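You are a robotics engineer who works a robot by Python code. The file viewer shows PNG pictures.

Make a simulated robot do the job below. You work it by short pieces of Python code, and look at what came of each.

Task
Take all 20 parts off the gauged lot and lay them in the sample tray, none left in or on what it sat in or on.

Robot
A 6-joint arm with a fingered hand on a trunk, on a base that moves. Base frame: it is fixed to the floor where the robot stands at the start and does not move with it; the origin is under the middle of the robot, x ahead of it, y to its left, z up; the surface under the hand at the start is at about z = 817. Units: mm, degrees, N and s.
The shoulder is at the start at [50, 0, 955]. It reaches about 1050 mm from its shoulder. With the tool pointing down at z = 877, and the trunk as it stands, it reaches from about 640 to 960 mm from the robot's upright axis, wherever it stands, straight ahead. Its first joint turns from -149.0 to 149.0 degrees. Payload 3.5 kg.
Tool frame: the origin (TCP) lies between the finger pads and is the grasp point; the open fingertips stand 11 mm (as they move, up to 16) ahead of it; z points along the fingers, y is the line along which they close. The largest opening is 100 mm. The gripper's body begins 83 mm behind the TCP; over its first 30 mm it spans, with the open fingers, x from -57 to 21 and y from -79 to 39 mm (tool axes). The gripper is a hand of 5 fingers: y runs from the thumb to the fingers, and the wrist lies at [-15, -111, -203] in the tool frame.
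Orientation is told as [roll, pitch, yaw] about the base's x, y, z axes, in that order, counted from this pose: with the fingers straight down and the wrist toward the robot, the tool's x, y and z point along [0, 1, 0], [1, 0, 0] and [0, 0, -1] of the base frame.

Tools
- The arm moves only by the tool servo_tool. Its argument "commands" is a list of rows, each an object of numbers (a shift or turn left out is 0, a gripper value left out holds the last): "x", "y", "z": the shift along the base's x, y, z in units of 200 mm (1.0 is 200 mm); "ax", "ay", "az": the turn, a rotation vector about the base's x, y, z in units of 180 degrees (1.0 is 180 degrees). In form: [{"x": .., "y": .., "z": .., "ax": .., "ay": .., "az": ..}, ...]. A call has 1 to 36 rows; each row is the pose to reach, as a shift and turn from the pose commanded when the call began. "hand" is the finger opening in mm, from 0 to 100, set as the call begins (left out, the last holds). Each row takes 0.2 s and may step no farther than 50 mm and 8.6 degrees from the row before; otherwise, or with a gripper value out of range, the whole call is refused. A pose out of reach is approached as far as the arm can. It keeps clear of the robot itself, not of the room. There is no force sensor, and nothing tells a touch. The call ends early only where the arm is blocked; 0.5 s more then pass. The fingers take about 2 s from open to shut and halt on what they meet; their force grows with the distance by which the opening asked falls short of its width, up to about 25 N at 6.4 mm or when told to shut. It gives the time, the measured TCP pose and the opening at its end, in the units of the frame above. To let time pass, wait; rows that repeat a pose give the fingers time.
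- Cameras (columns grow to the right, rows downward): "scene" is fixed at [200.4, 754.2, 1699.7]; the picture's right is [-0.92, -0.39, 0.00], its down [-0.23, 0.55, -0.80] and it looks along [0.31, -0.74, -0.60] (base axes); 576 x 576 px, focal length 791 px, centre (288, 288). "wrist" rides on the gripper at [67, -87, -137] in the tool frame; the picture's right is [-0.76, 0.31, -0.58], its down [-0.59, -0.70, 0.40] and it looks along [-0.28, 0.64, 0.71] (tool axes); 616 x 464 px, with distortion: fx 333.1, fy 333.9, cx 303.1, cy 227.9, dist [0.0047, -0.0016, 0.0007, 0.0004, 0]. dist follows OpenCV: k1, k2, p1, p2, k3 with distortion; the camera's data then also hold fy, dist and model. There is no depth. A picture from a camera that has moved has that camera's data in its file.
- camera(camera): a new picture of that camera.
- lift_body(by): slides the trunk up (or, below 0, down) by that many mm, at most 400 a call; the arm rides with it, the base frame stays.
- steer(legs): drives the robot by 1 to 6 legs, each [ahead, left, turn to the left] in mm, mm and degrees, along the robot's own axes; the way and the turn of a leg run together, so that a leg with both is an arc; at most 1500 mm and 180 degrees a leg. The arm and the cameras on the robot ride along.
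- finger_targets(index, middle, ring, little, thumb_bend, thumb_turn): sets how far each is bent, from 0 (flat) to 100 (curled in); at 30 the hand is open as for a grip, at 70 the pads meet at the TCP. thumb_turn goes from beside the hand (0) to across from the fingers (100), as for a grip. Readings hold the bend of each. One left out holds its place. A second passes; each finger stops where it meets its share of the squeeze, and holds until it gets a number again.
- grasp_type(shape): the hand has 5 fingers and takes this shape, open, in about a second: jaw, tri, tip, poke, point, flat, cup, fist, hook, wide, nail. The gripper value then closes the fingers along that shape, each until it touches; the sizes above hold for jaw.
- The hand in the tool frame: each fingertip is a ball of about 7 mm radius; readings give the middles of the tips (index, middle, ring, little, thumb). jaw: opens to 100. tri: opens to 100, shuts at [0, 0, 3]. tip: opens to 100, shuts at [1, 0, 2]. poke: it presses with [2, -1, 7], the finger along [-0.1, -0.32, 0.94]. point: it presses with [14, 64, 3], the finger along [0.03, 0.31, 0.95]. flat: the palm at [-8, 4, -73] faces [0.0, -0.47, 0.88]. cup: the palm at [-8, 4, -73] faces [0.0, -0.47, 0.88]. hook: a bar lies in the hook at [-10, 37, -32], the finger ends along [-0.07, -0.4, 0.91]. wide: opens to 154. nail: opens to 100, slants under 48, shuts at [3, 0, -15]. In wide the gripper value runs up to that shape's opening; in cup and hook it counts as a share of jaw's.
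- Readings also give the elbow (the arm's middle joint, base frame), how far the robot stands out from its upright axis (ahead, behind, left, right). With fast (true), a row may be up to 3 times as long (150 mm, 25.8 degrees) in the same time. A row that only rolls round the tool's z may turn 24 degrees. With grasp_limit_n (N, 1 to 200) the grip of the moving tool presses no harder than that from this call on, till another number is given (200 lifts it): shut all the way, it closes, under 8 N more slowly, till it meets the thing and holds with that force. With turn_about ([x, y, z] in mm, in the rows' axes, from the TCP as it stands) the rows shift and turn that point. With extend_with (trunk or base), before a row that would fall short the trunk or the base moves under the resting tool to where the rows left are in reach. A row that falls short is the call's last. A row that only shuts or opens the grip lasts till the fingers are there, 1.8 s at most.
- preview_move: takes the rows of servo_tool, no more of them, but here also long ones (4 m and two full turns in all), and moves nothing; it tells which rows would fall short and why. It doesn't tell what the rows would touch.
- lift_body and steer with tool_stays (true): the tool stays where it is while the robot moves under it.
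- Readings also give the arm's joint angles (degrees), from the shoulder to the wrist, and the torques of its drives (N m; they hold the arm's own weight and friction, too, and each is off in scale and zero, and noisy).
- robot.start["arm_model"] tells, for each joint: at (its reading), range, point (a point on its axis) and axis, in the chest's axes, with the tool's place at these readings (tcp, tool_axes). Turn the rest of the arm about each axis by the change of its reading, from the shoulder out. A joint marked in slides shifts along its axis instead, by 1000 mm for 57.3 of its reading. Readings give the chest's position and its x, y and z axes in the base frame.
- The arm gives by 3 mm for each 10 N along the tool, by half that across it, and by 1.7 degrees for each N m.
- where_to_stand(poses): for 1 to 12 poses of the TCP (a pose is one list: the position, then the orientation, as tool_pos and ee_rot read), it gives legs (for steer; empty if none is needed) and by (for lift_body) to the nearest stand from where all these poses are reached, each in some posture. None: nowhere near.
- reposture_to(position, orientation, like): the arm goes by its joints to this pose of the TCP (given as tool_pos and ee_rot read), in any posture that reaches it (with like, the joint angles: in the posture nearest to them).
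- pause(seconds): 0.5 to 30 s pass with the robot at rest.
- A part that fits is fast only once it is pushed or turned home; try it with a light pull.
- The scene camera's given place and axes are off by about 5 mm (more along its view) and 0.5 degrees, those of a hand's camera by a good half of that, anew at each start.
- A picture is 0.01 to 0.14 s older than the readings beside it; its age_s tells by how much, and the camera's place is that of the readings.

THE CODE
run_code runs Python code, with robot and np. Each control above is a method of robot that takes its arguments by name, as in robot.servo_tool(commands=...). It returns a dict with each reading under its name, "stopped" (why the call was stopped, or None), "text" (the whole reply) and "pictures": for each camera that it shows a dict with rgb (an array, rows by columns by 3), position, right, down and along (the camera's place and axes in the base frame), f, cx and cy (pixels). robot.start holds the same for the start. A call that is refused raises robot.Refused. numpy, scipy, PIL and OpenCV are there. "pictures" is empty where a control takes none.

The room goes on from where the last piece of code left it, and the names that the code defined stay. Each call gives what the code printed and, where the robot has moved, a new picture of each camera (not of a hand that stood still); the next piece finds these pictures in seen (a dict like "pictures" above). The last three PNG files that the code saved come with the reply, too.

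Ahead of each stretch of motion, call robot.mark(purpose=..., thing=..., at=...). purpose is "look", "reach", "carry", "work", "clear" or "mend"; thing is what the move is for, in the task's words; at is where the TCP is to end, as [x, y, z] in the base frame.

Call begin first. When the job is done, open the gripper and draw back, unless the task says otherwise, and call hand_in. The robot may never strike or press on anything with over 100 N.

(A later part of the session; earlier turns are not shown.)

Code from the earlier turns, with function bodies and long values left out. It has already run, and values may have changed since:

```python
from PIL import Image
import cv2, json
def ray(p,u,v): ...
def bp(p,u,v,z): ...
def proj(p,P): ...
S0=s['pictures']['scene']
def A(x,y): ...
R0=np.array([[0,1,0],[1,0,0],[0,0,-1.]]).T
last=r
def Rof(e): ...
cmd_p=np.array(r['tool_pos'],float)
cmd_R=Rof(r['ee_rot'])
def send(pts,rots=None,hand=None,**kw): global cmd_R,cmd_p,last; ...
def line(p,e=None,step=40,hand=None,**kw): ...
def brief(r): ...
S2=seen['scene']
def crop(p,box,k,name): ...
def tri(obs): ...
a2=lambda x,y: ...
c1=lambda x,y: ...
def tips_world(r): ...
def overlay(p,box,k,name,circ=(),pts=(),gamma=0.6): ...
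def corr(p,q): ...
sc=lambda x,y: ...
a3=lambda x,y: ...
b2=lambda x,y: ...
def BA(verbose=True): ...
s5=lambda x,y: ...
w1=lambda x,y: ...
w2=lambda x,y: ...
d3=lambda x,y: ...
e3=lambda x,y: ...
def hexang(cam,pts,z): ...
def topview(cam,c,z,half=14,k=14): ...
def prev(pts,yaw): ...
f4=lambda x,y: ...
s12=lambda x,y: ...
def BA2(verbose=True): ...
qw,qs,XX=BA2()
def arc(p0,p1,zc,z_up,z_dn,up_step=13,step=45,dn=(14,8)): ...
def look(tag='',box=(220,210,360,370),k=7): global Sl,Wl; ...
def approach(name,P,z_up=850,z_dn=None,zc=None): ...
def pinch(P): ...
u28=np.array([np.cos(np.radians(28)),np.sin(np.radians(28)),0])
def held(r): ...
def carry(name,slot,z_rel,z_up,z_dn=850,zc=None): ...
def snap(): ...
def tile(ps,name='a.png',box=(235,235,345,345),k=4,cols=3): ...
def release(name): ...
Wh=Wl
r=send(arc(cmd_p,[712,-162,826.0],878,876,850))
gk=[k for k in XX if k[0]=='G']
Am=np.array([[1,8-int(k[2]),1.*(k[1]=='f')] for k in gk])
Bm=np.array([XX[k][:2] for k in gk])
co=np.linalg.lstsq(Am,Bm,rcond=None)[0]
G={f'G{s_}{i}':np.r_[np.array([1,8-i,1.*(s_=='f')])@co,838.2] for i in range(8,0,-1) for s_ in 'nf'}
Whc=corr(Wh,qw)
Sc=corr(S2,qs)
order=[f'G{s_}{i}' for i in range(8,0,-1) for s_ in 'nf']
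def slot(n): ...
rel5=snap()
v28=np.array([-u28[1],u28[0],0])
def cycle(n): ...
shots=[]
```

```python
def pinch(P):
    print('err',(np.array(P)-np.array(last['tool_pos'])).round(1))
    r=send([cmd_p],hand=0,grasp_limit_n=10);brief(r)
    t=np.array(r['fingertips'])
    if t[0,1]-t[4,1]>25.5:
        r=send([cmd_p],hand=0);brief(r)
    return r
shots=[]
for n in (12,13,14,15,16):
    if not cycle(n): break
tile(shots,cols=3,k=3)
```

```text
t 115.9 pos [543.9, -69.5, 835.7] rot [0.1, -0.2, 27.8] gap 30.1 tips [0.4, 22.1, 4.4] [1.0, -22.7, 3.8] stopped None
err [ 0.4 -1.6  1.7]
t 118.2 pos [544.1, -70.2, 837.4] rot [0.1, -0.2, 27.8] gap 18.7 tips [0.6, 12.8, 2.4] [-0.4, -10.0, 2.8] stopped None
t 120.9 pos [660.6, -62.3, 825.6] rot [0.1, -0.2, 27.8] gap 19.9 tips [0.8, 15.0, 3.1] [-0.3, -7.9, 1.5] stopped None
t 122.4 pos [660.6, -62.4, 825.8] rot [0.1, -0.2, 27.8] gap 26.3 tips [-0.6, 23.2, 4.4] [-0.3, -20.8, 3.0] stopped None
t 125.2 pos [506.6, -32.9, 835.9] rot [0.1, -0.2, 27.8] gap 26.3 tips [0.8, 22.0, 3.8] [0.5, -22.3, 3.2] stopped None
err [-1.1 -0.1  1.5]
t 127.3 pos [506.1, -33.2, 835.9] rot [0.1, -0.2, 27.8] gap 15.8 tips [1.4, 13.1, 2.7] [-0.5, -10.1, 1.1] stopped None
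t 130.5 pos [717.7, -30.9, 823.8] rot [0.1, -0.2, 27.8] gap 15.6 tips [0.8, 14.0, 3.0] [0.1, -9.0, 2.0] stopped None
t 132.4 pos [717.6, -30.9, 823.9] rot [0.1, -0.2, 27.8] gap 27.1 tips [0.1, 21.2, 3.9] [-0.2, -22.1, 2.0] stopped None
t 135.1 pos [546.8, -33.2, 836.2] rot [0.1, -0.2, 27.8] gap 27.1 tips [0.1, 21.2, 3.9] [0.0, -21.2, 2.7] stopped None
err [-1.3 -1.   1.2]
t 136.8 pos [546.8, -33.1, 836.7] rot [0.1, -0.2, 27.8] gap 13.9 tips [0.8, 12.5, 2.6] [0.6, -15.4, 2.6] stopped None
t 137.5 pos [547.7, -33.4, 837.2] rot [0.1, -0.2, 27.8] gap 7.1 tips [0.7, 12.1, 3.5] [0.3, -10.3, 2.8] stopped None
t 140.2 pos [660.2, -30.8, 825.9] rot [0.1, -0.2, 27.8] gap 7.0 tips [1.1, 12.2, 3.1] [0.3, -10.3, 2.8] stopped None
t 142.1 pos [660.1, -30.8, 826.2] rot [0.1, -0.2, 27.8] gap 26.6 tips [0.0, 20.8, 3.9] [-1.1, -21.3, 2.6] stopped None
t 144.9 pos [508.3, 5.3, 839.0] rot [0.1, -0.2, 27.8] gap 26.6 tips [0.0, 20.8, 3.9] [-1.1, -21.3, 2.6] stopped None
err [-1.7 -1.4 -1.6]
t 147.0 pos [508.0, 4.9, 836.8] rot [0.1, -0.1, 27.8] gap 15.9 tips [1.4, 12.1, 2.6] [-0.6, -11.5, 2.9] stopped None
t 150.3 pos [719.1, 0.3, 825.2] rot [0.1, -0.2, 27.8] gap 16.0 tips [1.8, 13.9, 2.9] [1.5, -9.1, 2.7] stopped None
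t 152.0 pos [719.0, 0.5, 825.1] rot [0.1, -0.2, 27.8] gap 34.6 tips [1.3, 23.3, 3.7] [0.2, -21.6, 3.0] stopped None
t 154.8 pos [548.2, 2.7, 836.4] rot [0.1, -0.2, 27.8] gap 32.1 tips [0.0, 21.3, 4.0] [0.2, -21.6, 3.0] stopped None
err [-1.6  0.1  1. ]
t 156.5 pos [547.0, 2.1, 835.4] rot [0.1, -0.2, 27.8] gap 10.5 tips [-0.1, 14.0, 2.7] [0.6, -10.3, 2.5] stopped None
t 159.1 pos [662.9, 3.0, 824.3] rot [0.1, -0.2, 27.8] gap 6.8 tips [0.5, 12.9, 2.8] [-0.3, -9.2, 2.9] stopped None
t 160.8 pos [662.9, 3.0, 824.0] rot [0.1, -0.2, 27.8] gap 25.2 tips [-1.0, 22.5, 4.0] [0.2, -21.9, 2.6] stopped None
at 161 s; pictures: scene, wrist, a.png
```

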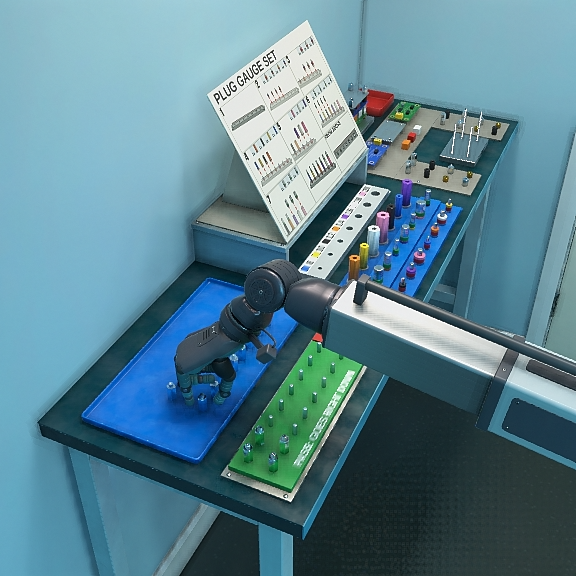

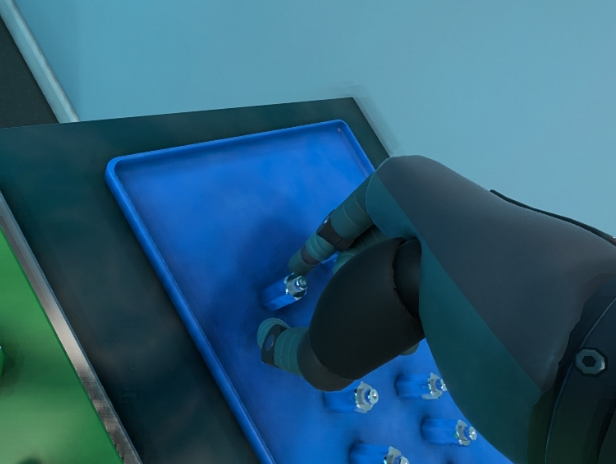

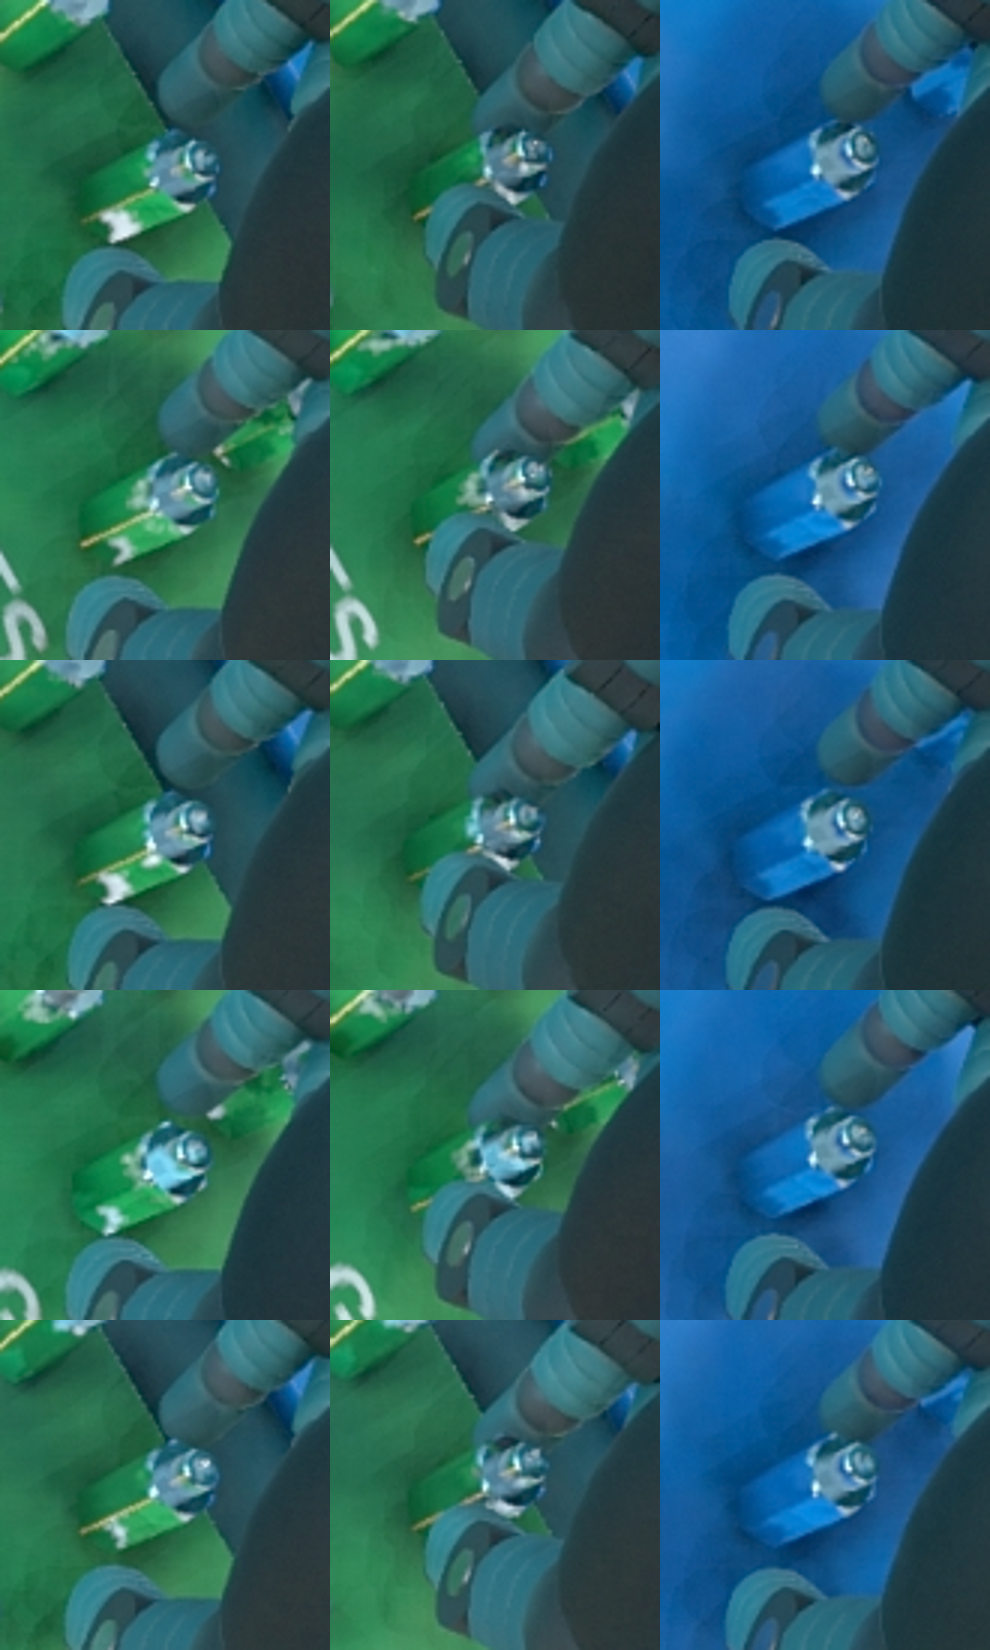

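```python
shots=[]
for n in (17,18,19,20):
    if not cycle(n): break
tile(shots,cols=3,k=3)
```

```text
t 163.5 pos [507.2, 42.0, 836.9] rot [0.1, -0.2, 27.8] gap 25.2 tips [-1.0, 22.5, 4.0] [0.2, -21.9, 2.6] stopped None
err [ 0.6 -1.1  0.5]
t 165.4 pos [508.3, 42.1, 835.9] rot [0.1, -0.2, 27.8] gap 9.4 tips [0.8, 12.1, 3.4] [0.1, -11.2, 2.0] stopped None
t 168.7 pos [719.2, 32.9, 825.3] rot [0.1, -0.2, 27.8] gap 15.7 tips [0.8, 12.1, 3.4] [0.4, -11.1, 2.9] stopped None
t 170.4 pos [719.3, 32.7, 825.2] rot [0.1, -0.2, 27.8] gap 26.5 tips [0.1, 21.8, 3.4] [0.6, -22.2, 3.2] stopped None
t 173.4 pos [548.4, 40.6, 836.1] rot [0.1, -0.2, 27.8] gap 25.9 tips [0.1, 21.8, 3.4] [0.6, -22.2, 3.2] stopped None
err [-0.6 -0.9  1.3]
t 175.3 pos [548.2, 40.5, 836.3] rot [0.1, -0.2, 27.8] gap 5.9 tips [0.7, 10.6, 3.1] [0.7, -11.3, 2.9] stopped None
t 177.9 pos [663.5, 35.7, 824.4] rot [0.1, -0.2, 27.8] gap 5.9 tips [0.7, 10.6, 3.1] [0.7, -11.3, 2.9] stopped None
t 179.8 pos [663.5, 35.4, 824.3] rot [0.1, -0.2, 27.8] gap 28.2 tips [-0.1, 21.0, 3.6] [-0.4, -23.2, 2.6] stopped None
t 182.6 pos [510.1, 78.6, 837.2] rot [0.1, -0.2, 27.8] gap 28.2 tips [0.9, 23.2, 5.1] [-0.4, -23.2, 2.6] stopped None
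err [-1.1 -0.7  0.2]
t 184.3 pos [510.2, 78.5, 837.1] rot [0.1, -0.2, 27.8] gap 10.7 tips [0.7, 10.9, 3.8] [0.0, -12.2, 2.1] stopped None
t 187.8 pos [719.1, 65.3, 824.2] rot [0.1, -0.2, 27.8] gap 10.3 tips [0.7, 10.9, 3.8] [0.0, -12.2, 2.1] stopped None
t 189.7 pos [719.1, 65.3, 824.3] rot [0.1, -0.2, 27.8] gap 26.9 tips [-0.5, 21.4, 4.0] [0.6, -22.6, 2.3] stopped None
t 192.4 pos [552.2, 76.1, 837.4] rot [0.1, -0.2, 27.8] gap 26.9 tips [-0.5, 21.4, 4.0] [0.6, -22.6, 2.3] stopped None
err [-3.2  0.6  0. ]
t 195.5 pos [551.7, 75.7, 837.7] rot [0.1, -0.2, 27.8] gap 19.5 tips [1.3, 13.8, 3.2] [0.4, -10.3, 1.3] stopped None
t 198.2 pos [663.4, 65.7, 827.6] rot [0.1, -0.2, 27.8] gap 0.1 tips [1.9, 2.8, 0.9] [0.9, -6.8, 3.6] stopped None
carry problem
at 198 s; pictures: scene, wrist, a.png
```

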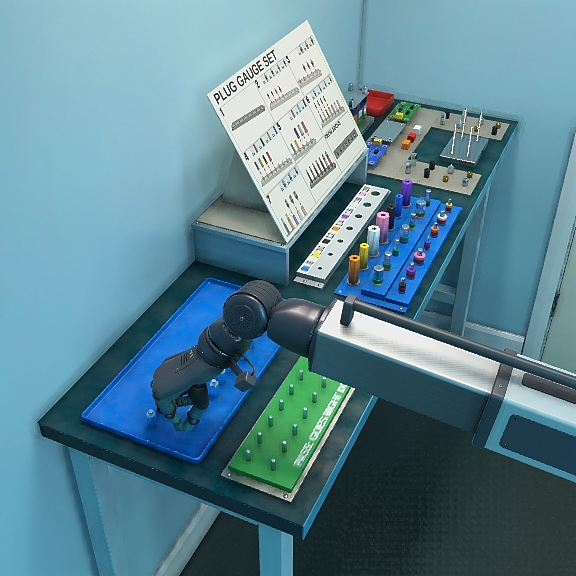

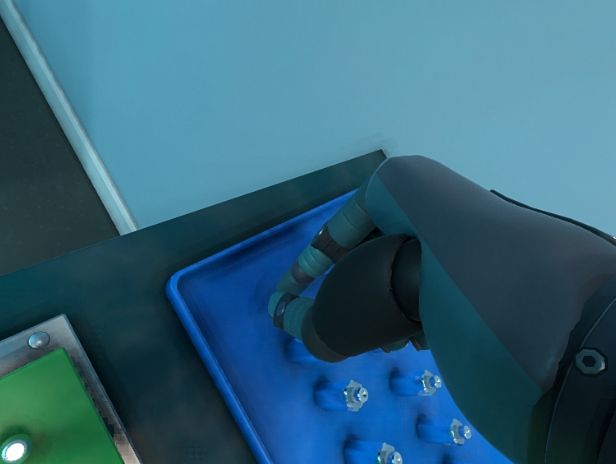

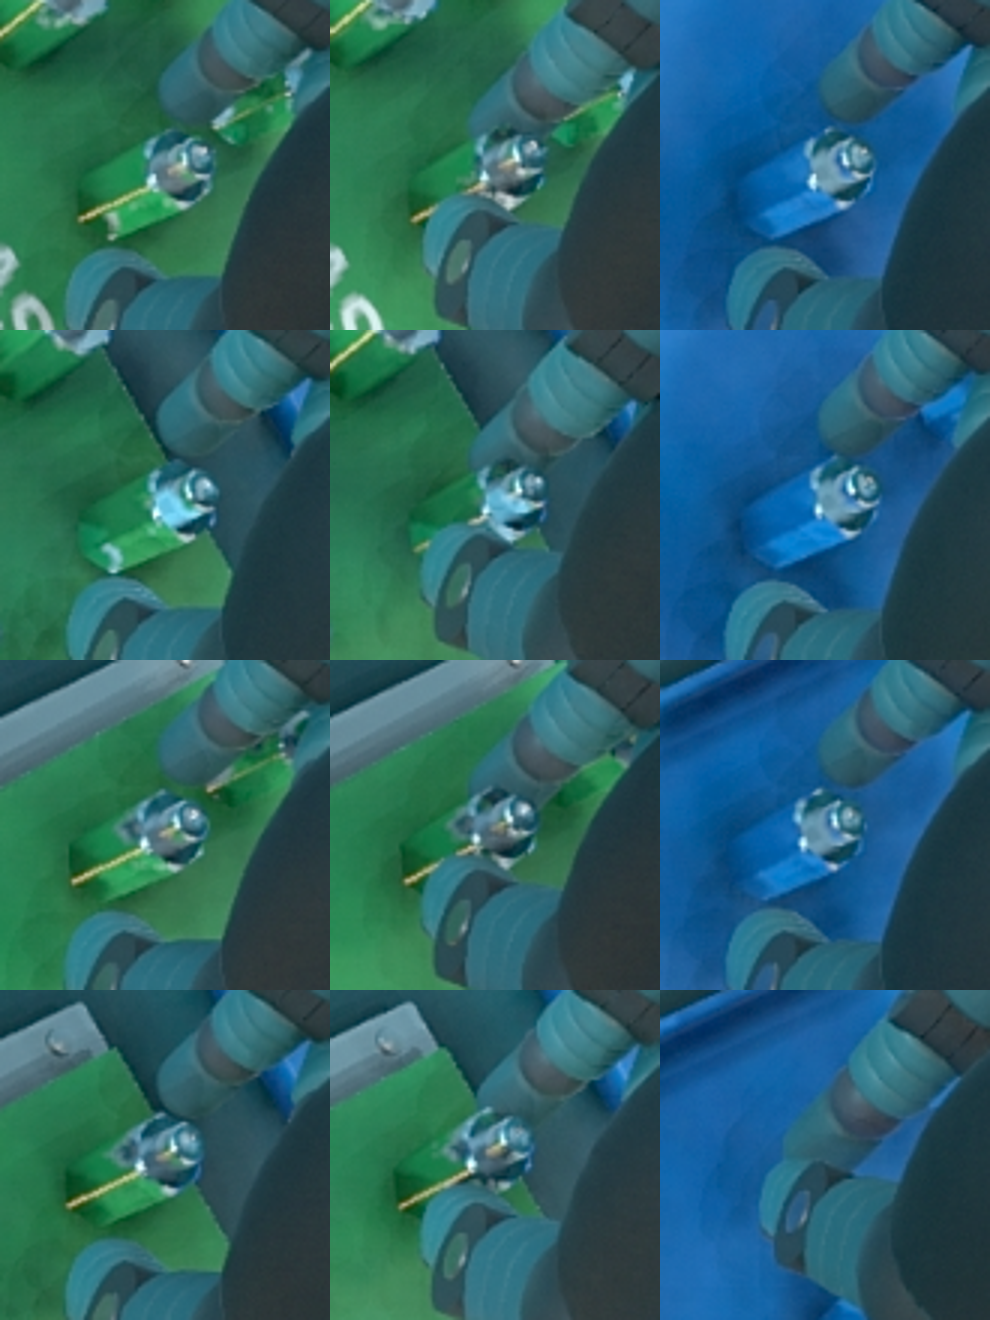

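```python
Sx=robot.camera(camera='scene')['pictures']['scene'];Wx=robot.camera(camera='wrist')['pictures']['wrist']
overlay(Sx,(30,330,340,576),4,'a.png',gamma=.65)
overlay(Wx,(0,0,616,464),2,'b.png',gamma=.6)
d=np.abs(cv2.GaussianBlur(Sx['rgb'].astype(float),(0,0),1)-cv2.GaussianBlur(S0['rgb'].astype(float),(0,0),1)).max(2)
Image.fromarray(np.clip(d*5,0,255).astype(np.uint8)).resize((1152,1152)).save('c.png')
```

```text
at 200 s; pictures: a.png, b.png, c.png
```

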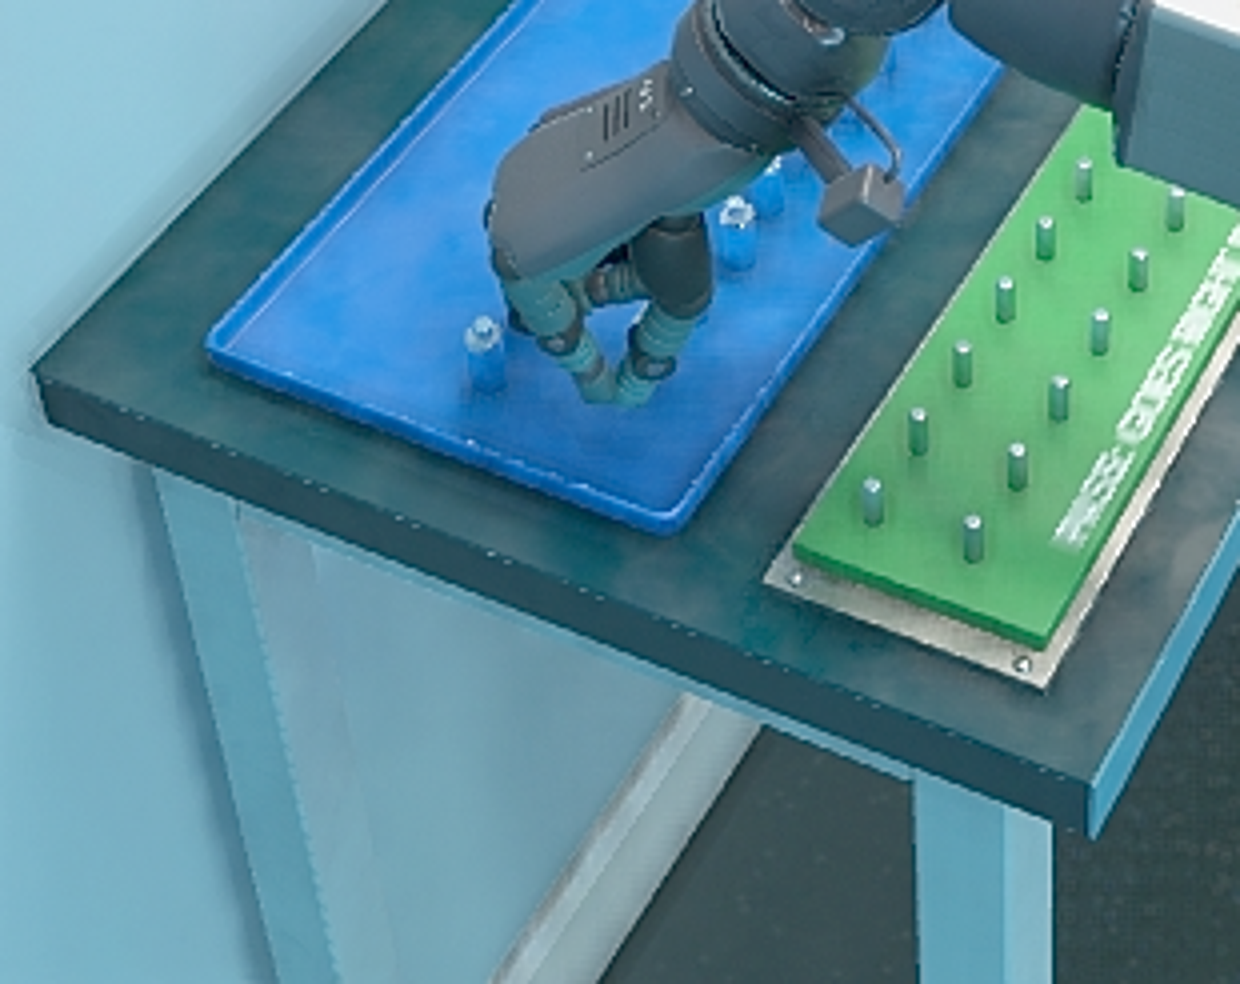

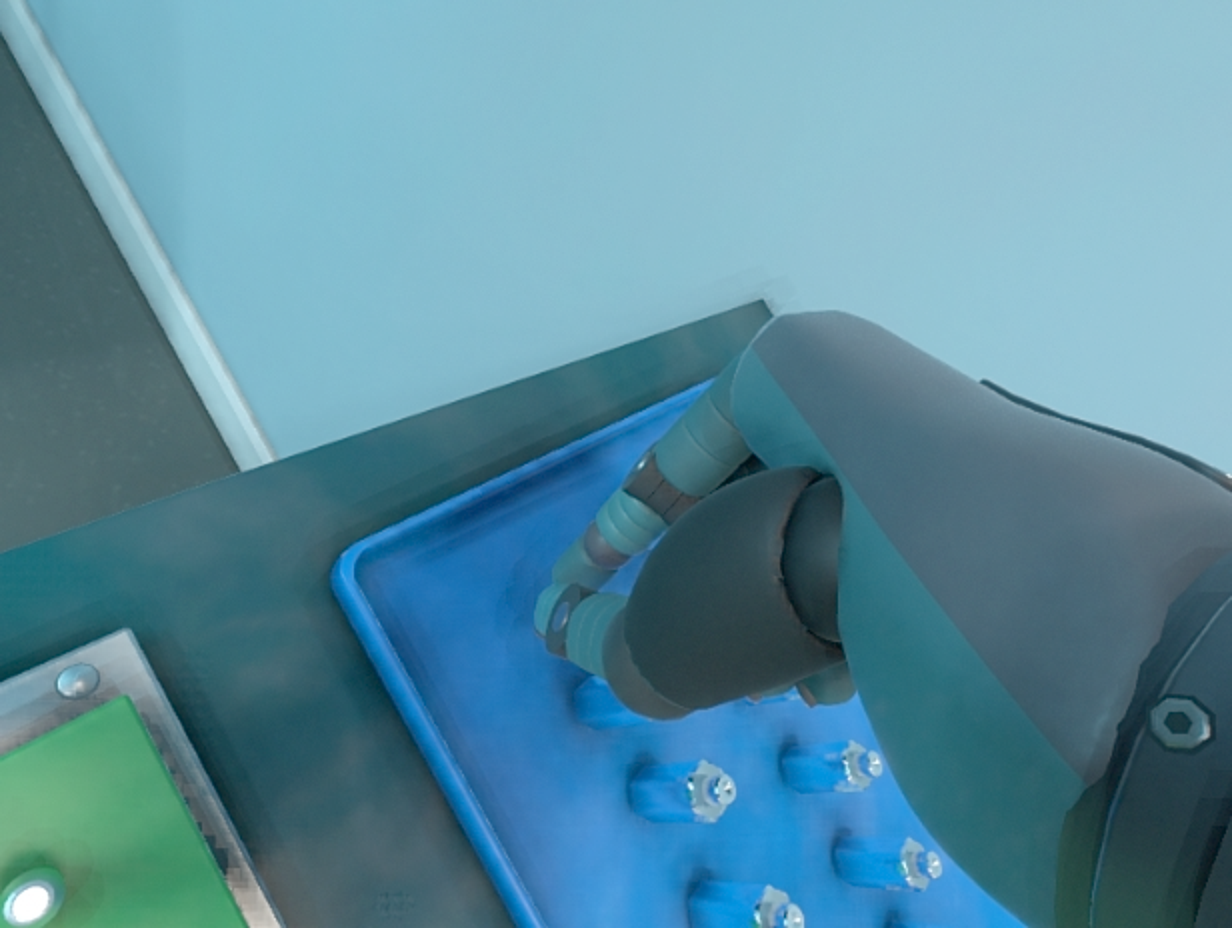

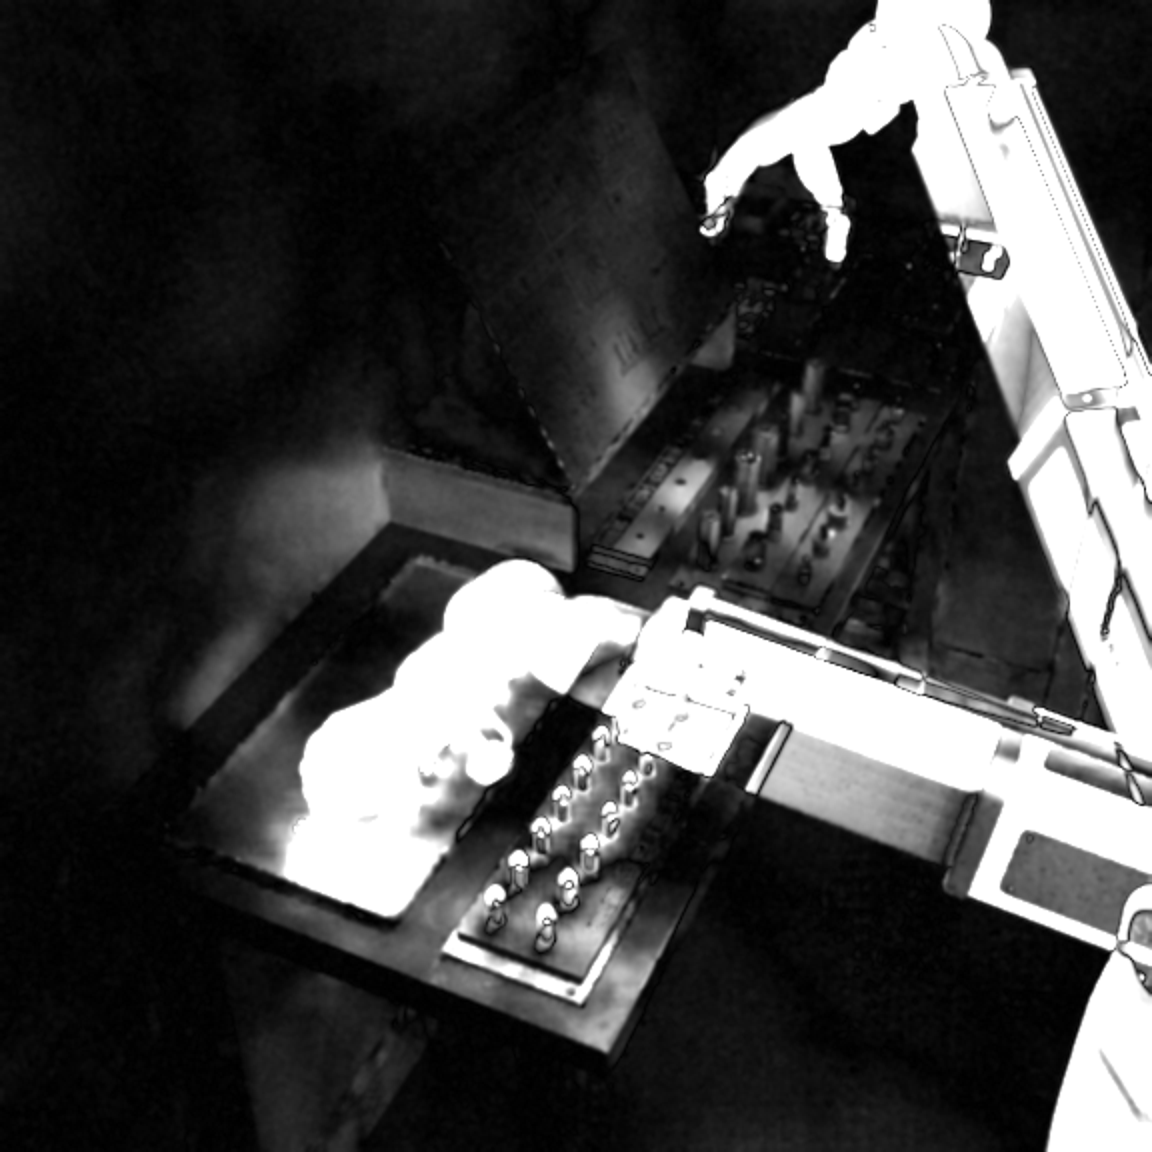

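```python
robot.mark(purpose="mend",thing="look for the dropped 20th part",at=[520,150,960])
pts=[cmd_p+[0,0,15],cmd_p+[0,0,38]]
a=pts[-1];b=np.array([520,150,960.])
for t in np.arange(1,7)/6:
    u=t*t*(3-2*t)*.5+.5*t
    pts.append(np.r_[a[:2]+(b[:2]-a[:2])*u,a[2]+(b[2]-a[2])*np.sin(np.pi/2*t)])
r=send(pts,hand=29);print(r['text'])
Wy=snap();overlay(Wy,(0,0,616,464),2,'b.png',gamma=.6)
```

```text
t: 203.1
tool_pos: [524.2, 150.9, 960.7]
ee_rot: [0.1, -0.2, 27.8]
finger_gap: 26.5
shape: tip
bend: [56.0, 91.0, 94.0, 96.0, 58.0, 100.0]
fingertips: [[-0.1, 19.9, 3.3], [-8.0, -12.0, -32.4], [-23.1, -17.3, -41.5], [-32.9, -16.1, -49.0], [-0.3, -23.5, 2.3]]
joint angles: [-8.5, 110.8, 0.0, 6.2, 11.8, -75.5, -18.3]
joint torques: [-0.77, 16.28, 0.28, 11.2, 0.31, 0.59, -0.06]
elbow: [338.6, 69.4, 1127.7]
joints allow a turn about the tool's z of: [110.0, -40.0]
trunk travel left (down, up): [-450.0, 260.0]
robot x, y, heading: [-163.9, 0.1, 0.2]
stands out: [737.0, 331.0, 310.0, 310.0]
chest position: [-161.7, 0.5, 954.1]
chest axes: [[1.0, 0.005, 0.0006], [-0.005, 1.0, -0.0008], [-0.0006, 0.0008, 1.0]]
at 203 s; pictures: scene, wrist, b.png
```

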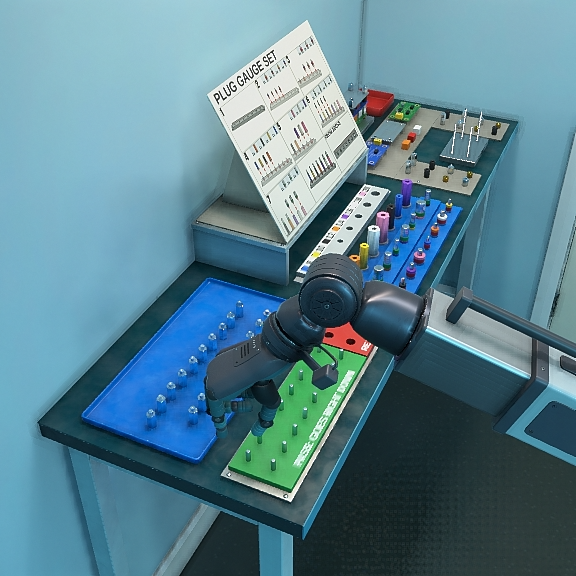

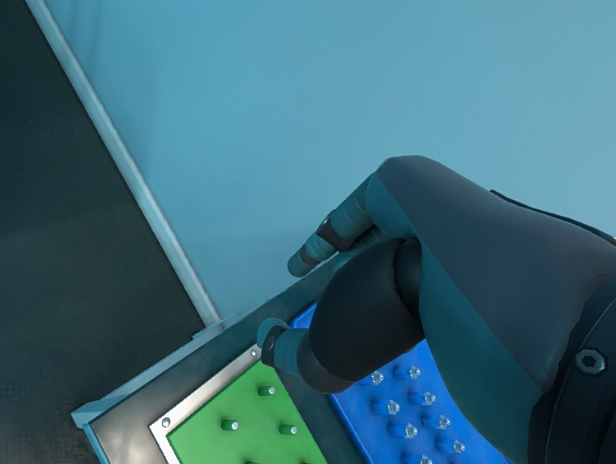

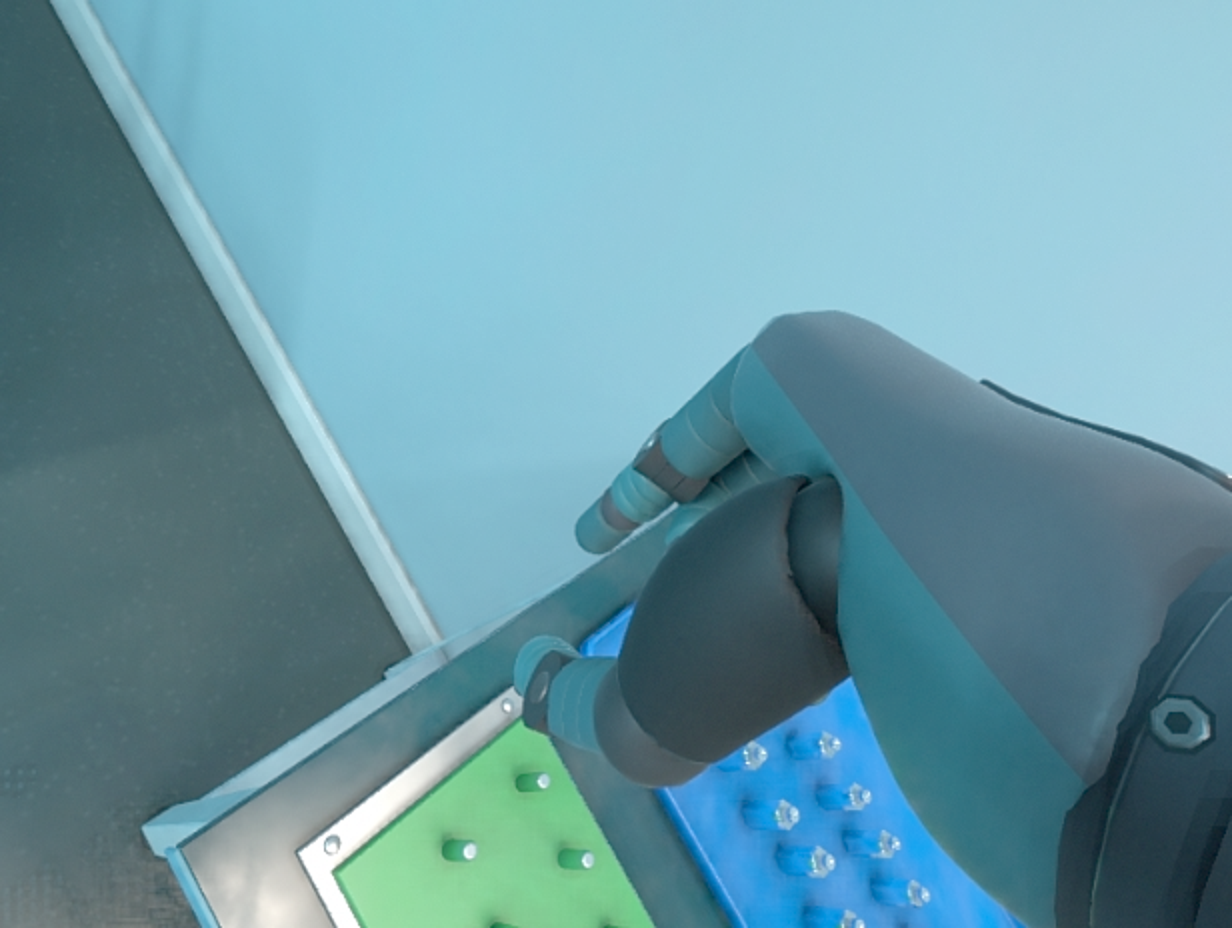

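```python
def floormap(cam,x0=-700,x1=1000,y0=-600,y1=1800,res=2,z=5):
    xs=np.arange(x1,x0,-res);ys=np.arange(y1,y0,-res)
    X,Y=np.meshgrid(xs,ys,indexing='ij');P=np.stack([X.ravel(),Y.ravel(),np.full(X.size,z)],1).astype(float)
    D=P-cam['position'];c=np.stack([D@cam['right'],D@cam['down'],D@cam['along']],1)
    ok=c[:,2]>1;zz=np.where(ok,c[:,2],1)
    u=np.where(ok,cam['cx']+cam['f']*c[:,0]/zz,-10);v=cam['cy']+cam['f']*c[:,1]/zz
    I=cv2.remap((255*(cam['rgb']/255.)**.6).astype(np.uint8),u.reshape(X.shape).astype(np.float32),v.reshape(X.shape).astype(np.float32),cv2.INTER_LINEAR)
    for x in range(-600,1001,200): cv2.putText(I,str(x),(2,int((x1-x)/res)),0,.45,(255,255,0),1)
    for y in range(-400,1801,200): cv2.putText(I,str(y),(int((y1-y)/res),I.shape[0]-4),0,.45,(255,255,0),1)
    return I
Image.fromarray(floormap(corr(Wy,qw))).save('a.png')
Sy=seen['scene']
overlay(Sy,(70,265,330,475),5,'b.png',gamma=.8)
I=Wy['rgb'][:,:240].astype(float);Image.fromarray(np.clip(I*3,0,255).astype(np.uint8)).resize((720,1392),Image.BICUBIC).save('c.png')
```

```text
at 203 s; pictures: a.png, b.png, c.png
```

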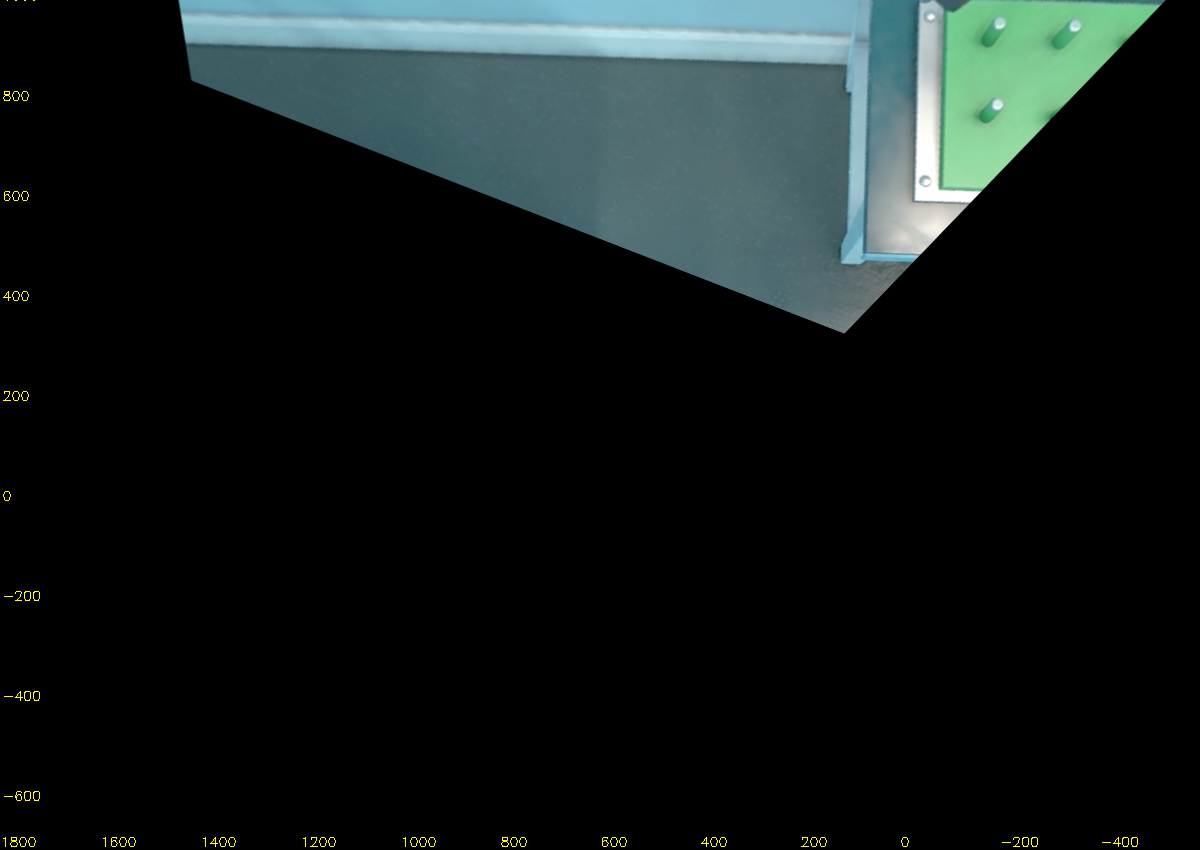

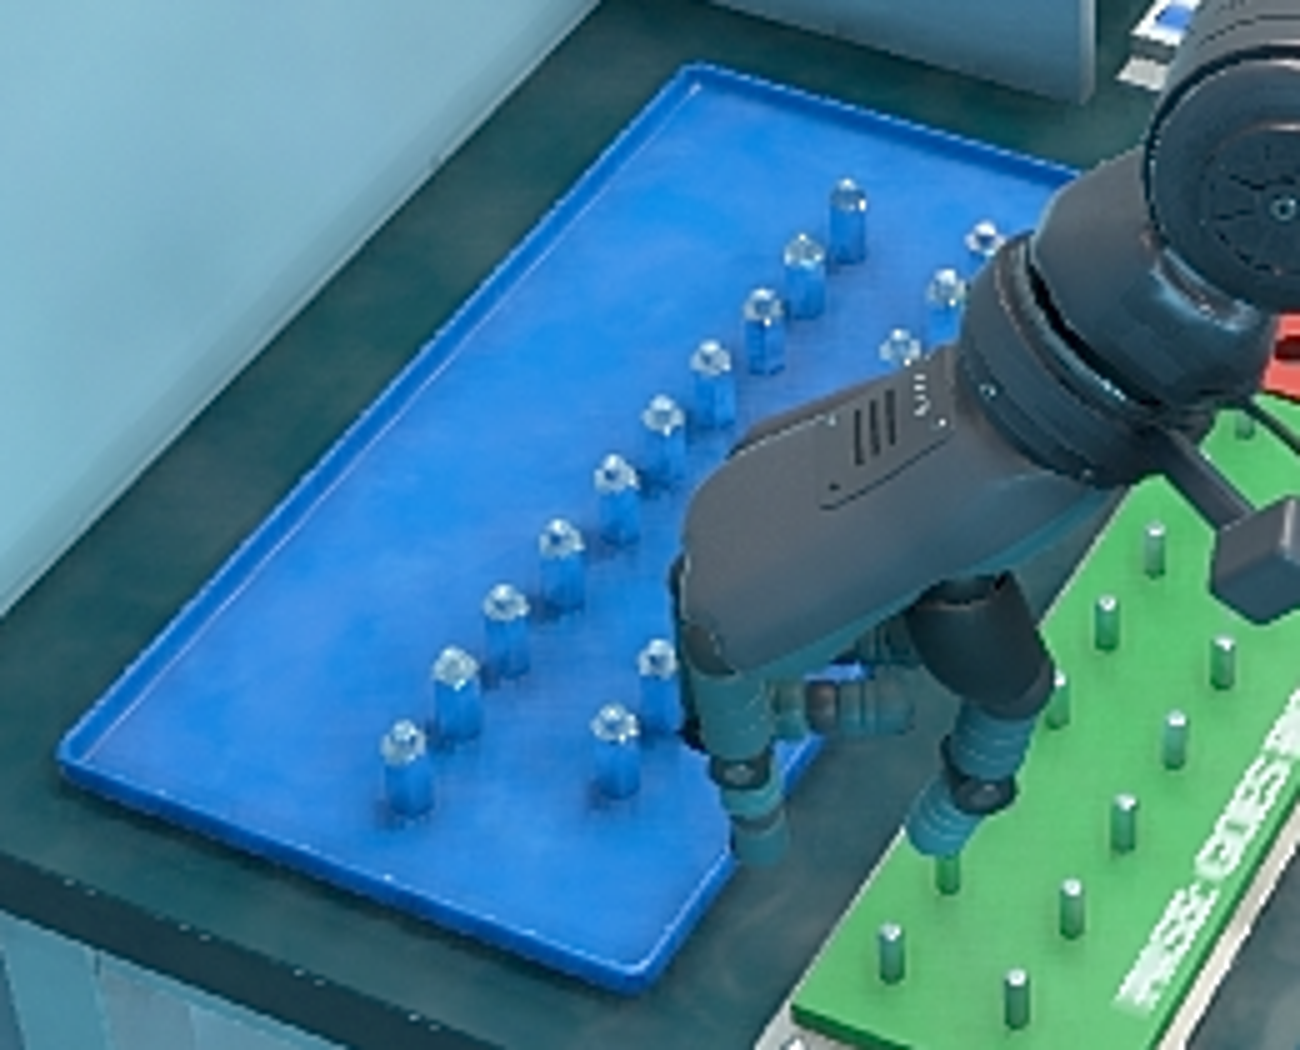

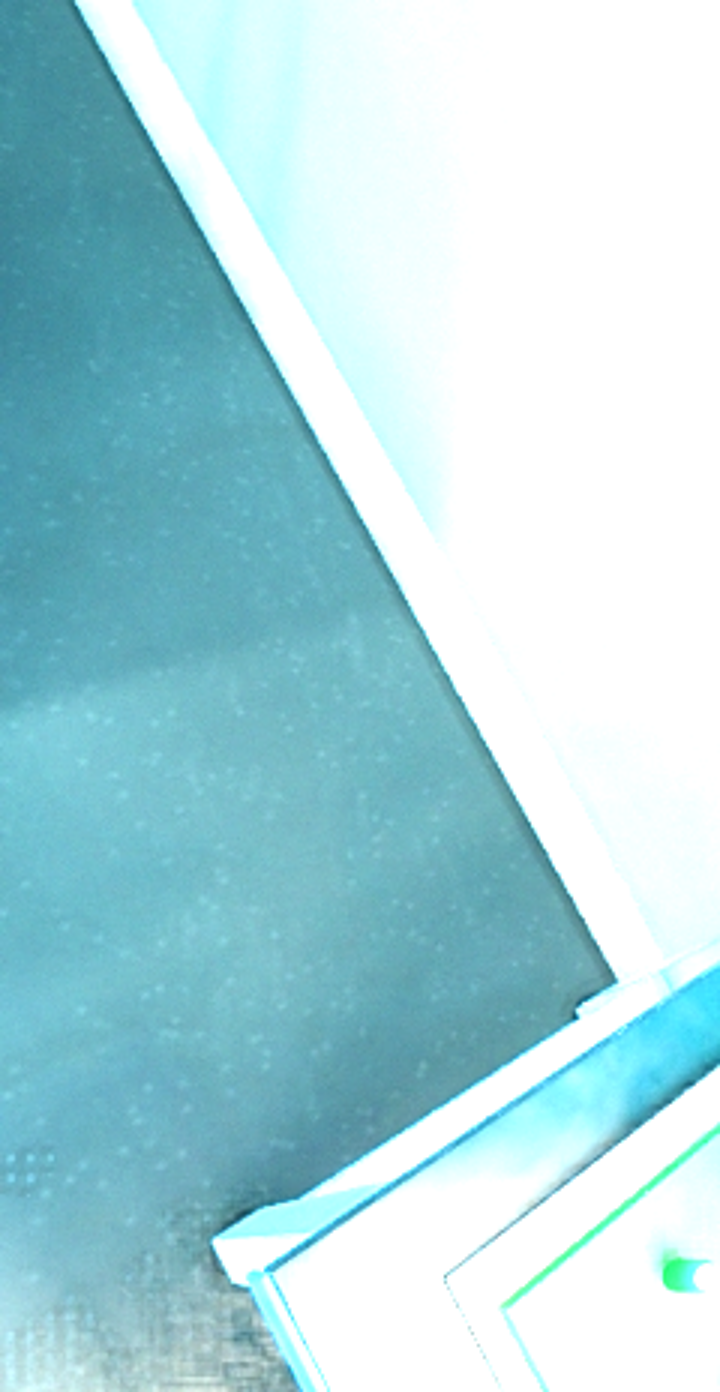

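```python
# camera in tool frame from a real picture
Rt=Rof(last['ee_rot']).as_matrix()@R0
Wc=corr(Wy,qw)
cpos=Rt.T@(Wc['position']-np.array(last['tool_pos']));cax=Rt.T@np.stack([Wc['right'],Wc['down'],Wc['along']],1)
mask=np.ones((464,616),np.uint8)
cv2.fillPoly(mask,[np.array([(255,325),(285,262),(375,160),(420,150),(616,230),(616,464),(500,464),(425,345),(330,398),(262,368)])],0)
def camat(p,Rm):
    Rt=Rm@R0;a=Rt@cax
    return dict(Wy,position=np.array(p)+Rt@cpos,right=a[:,0],down=a[:,1],along=a[:,2])
gx,gy=np.meshgrid(np.arange(-300,880,25),np.arange(-700,1500,25),indexing='ij');FP=np.stack([gx.ravel(),gy.ravel(),0*gx.ravel()],1).astype(float)
def vis(cam,usemask=True,P=FP):
    D=P-cam['position'];z=D@cam['along'];zz=np.maximum(z,1)
    u=cam['cx']+cam['f']*(D@cam['right'])/zz;v=cam['cy']+cam['f']*(D@cam['down'])/zz
    H,Wd=cam['rgb'].shape[:2]
    ok=(z>1)&(u>3)&(u<Wd-3)&(v>3)&(v<H-3)
    if usemask: ok[ok]=mask[v[ok].astype(int),u[ok].astype(int)]>0
    for zt in (798,730):
        if cam['position'][2]>zt:
            Q=cam['position']+D*((zt-cam['position'][2])/D[:,2])[:,None]
            ok&=~((Q[:,0]>435)&(Q[:,0]<880)&(Q[:,1]<140))
    return ok
def ikok(p,Rm,sh=np.array([-112,0.5,955.])):
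    Rt=Rm@R0;w=np.array(p)+Rt@np.array([-15,-111,-203.]);d=w-sh;L=np.linalg.norm(d)
    el=np.degrees(np.arcsin(d[2]/L));ax=Rt@np.array([0,.6,.8]);j5=np.degrees(np.arccos(ax@d/L))
    return 490<L<800 and -50<el<46 and j5<110,(round(L),round(el),round(j5),w.round())
wgt=np.exp(-np.hypot(FP[:,0]-480,FP[:,1]-350)/500)
wgt[np.hypot(FP[:,0]+164,FP[:,1])<310]=0
seenm=vis(Wc)|vis(corr(Sx,qs),False)
res=[]
for x in (300,380,460):
 for y in (250,350,450):
  for z in (800,900):
   for yaw in (0,15,28,45,60):
    for pit in (10,20,30,40):
     for rol in (-30,-15,0,15):
      Rm=Rof([rol,pit,yaw]).as_matrix()
      ok,inf=ikok([x,y,z],Rm)
      if ok:
        c=camat([x,y,z],Rm);res.append(((wgt*(vis(c)&~seenm)).sum()/(wgt*~seenm).sum(),x,y,z,rol,pit,yaw,inf))
res.sort(key=lambda t:-t[0])
for t in res[:12]: print(t)
print([t for t in res if t[6]==28 and t[3]==900][:5])
```

```text
(np.float64(0.8024473601090513), 300, 250, 900, 15, 20, 60, (513, 19, 101, array([ 339.,  183., 1119.])))
(np.float64(0.7887252204138682), 380, 450, 900, 15, 30, 60, (710, 14, 101, array([ 438.,  416., 1122.])))
(np.float64(0.7845097655038498), 300, 350, 900, 15, 20, 60, (557, 17, 97, array([ 339.,  283., 1119.])))
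(np.float64(0.7682150517983996), 380, 350, 900, 15, 20, 60, (623, 15, 96, array([ 419.,  283., 1119.])))
(np.float64(0.7670215611745297), 460, 450, 900, 15, 30, 60, (773, 12, 101, array([ 518.,  416., 1122.])))
(np.float64(0.7664846833256788), 380, 350, 900, 15, 30, 60, (656, 15, 104, array([ 438.,  316., 1122.])))
(np.float64(0.763276852264038), 300, 250, 800, 15, 20, 60, (490, 7, 91, array([ 339.,  183., 1019.])))
(np.float64(0.7629189279355367), 300, 350, 900, 15, 20, 45, (538, 18, 93, array([ 320.,  275., 1119.])))
(np.float64(0.760590709211844), 380, 250, 900, 15, 20, 60, (585, 16, 100, array([ 419.,  183., 1119.])))
(np.float64(0.7540035281463738), 380, 450, 900, 15, 30, 45, (693, 14, 98, array([ 427.,  403., 1122.])))
(np.float64(0.7504744037697557), 300, 450, 900, 15, 30, 60, (649, 15, 101, array([ 358.,  416., 1122.])))
(np.float64(0.7448676474920326), 460, 350, 900, 15, 30, 60, (724, 13, 103, array([ 518.,  316., 1122.])))
[(np.float64(0.709907506215429), 460, 450, 900, 15, 30, 28, (738, 13, 94, array([ 491.,  391., 1122.]))), (np.float64(0.7001669501116426), 300, 450, 900, 15, 20, 28, (577, 16, 86, array([ 297.,  373., 1119.]))), (np.float64(0.6990773271141241), 300, 350, 900, 15, 20, 28, (518, 18, 90, array([ 297.,  273., 1119.]))), (np.float64(0.6871767049838318), 380, 450, 900, 15, 30, 28, (674, 14, 95, array([ 411.,  391., 1122.]))), (np.float64(0.6771459981654933), 380, 450, 900, 15, 20, 28, (636, 15, 86, array([ 377.,  373., 1119.])))]
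at 203 s; pictures: none, as the robot has not moved
```

```python
def prevline(p,e,n=6):
    p=np.array(p,float);rv=(Rof(e)*cmd_R.inv()).as_rotvec(degrees=True)
    rows=[]
    for t in np.arange(1,n+1)/n:
        d=(p-cmd_p)*t/200;a=rv*t/180
        rows.append(dict(x=d[0],y=d[1],z=d[2],ax=a[0],ay=a[1],az=a[2]))
    tx=robot.preview_move(commands=[{k:float(v) for k,v in r_.items()} for r_ in rows])['text'];print(tx);return tx.startswith('every row')
if prevline([380,350,910],[15,22,52]):
    robot.mark(purpose="mend",thing="look for the dropped 20th part on the floor",at=[380,350,910])
    r=line([380,350,910],[15,22,52],step=35);print(r['text'])
    Wz=snap();overlay(Wz,(0,0,616,464),2,'b.png',gamma=.6)
    Image.fromarray(floormap(corr(Wz,qw))).save('a.png')
```

```text
every row is in reach
fingertips at the last pose, as now bent (base frame): [[391.0, 365.0, 898.0], [394.0, 340.0, 942.0], [405.0, 328.0, 947.0], [416.0, 323.0, 952.0], [367.0, 333.0, 916.0]]
t: 205.2
tool_pos: [380.3, 350.7, 909.6]
ee_rot: [14.7, 21.9, 51.9]
finger_gap: 26.5
shape: tip
bend: [56.0, 91.0, 94.0, 96.0, 58.0, 100.0]
fingertips: [[-0.1, 19.9, 3.3], [-8.0, -12.0, -32.4], [-23.1, -17.3, -41.5], [-32.9, -16.1, -49.0], [-0.3, -23.5, 2.3]]
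joint angles: [-28.1, 106.3, 0.0, 8.2, 17.2, -96.0, -12.8]
joint torques: [-0.54, 16.8, 0.16, 8.89, 0.4, 0.22, -0.03]
elbow: [332.3, 238.7, 1102.5]
joints allow a turn about the tool's z of: [80.0, -40.0]
trunk travel left (down, up): [-450.0, 260.0]
robot x, y, heading: [-163.9, 0.1, 0.2]
stands out: [635.0, 331.0, 401.0, 310.0]
chest position: [-162.3, 2.1, 955.6]
chest axes: [[1.0, 0.0048, 0.0007], [-0.0048, 1.0, -0.0013], [-0.0007, 0.0013, 1.0]]
at 205 s; pictures: scene, wrist, b.png, a.png
```

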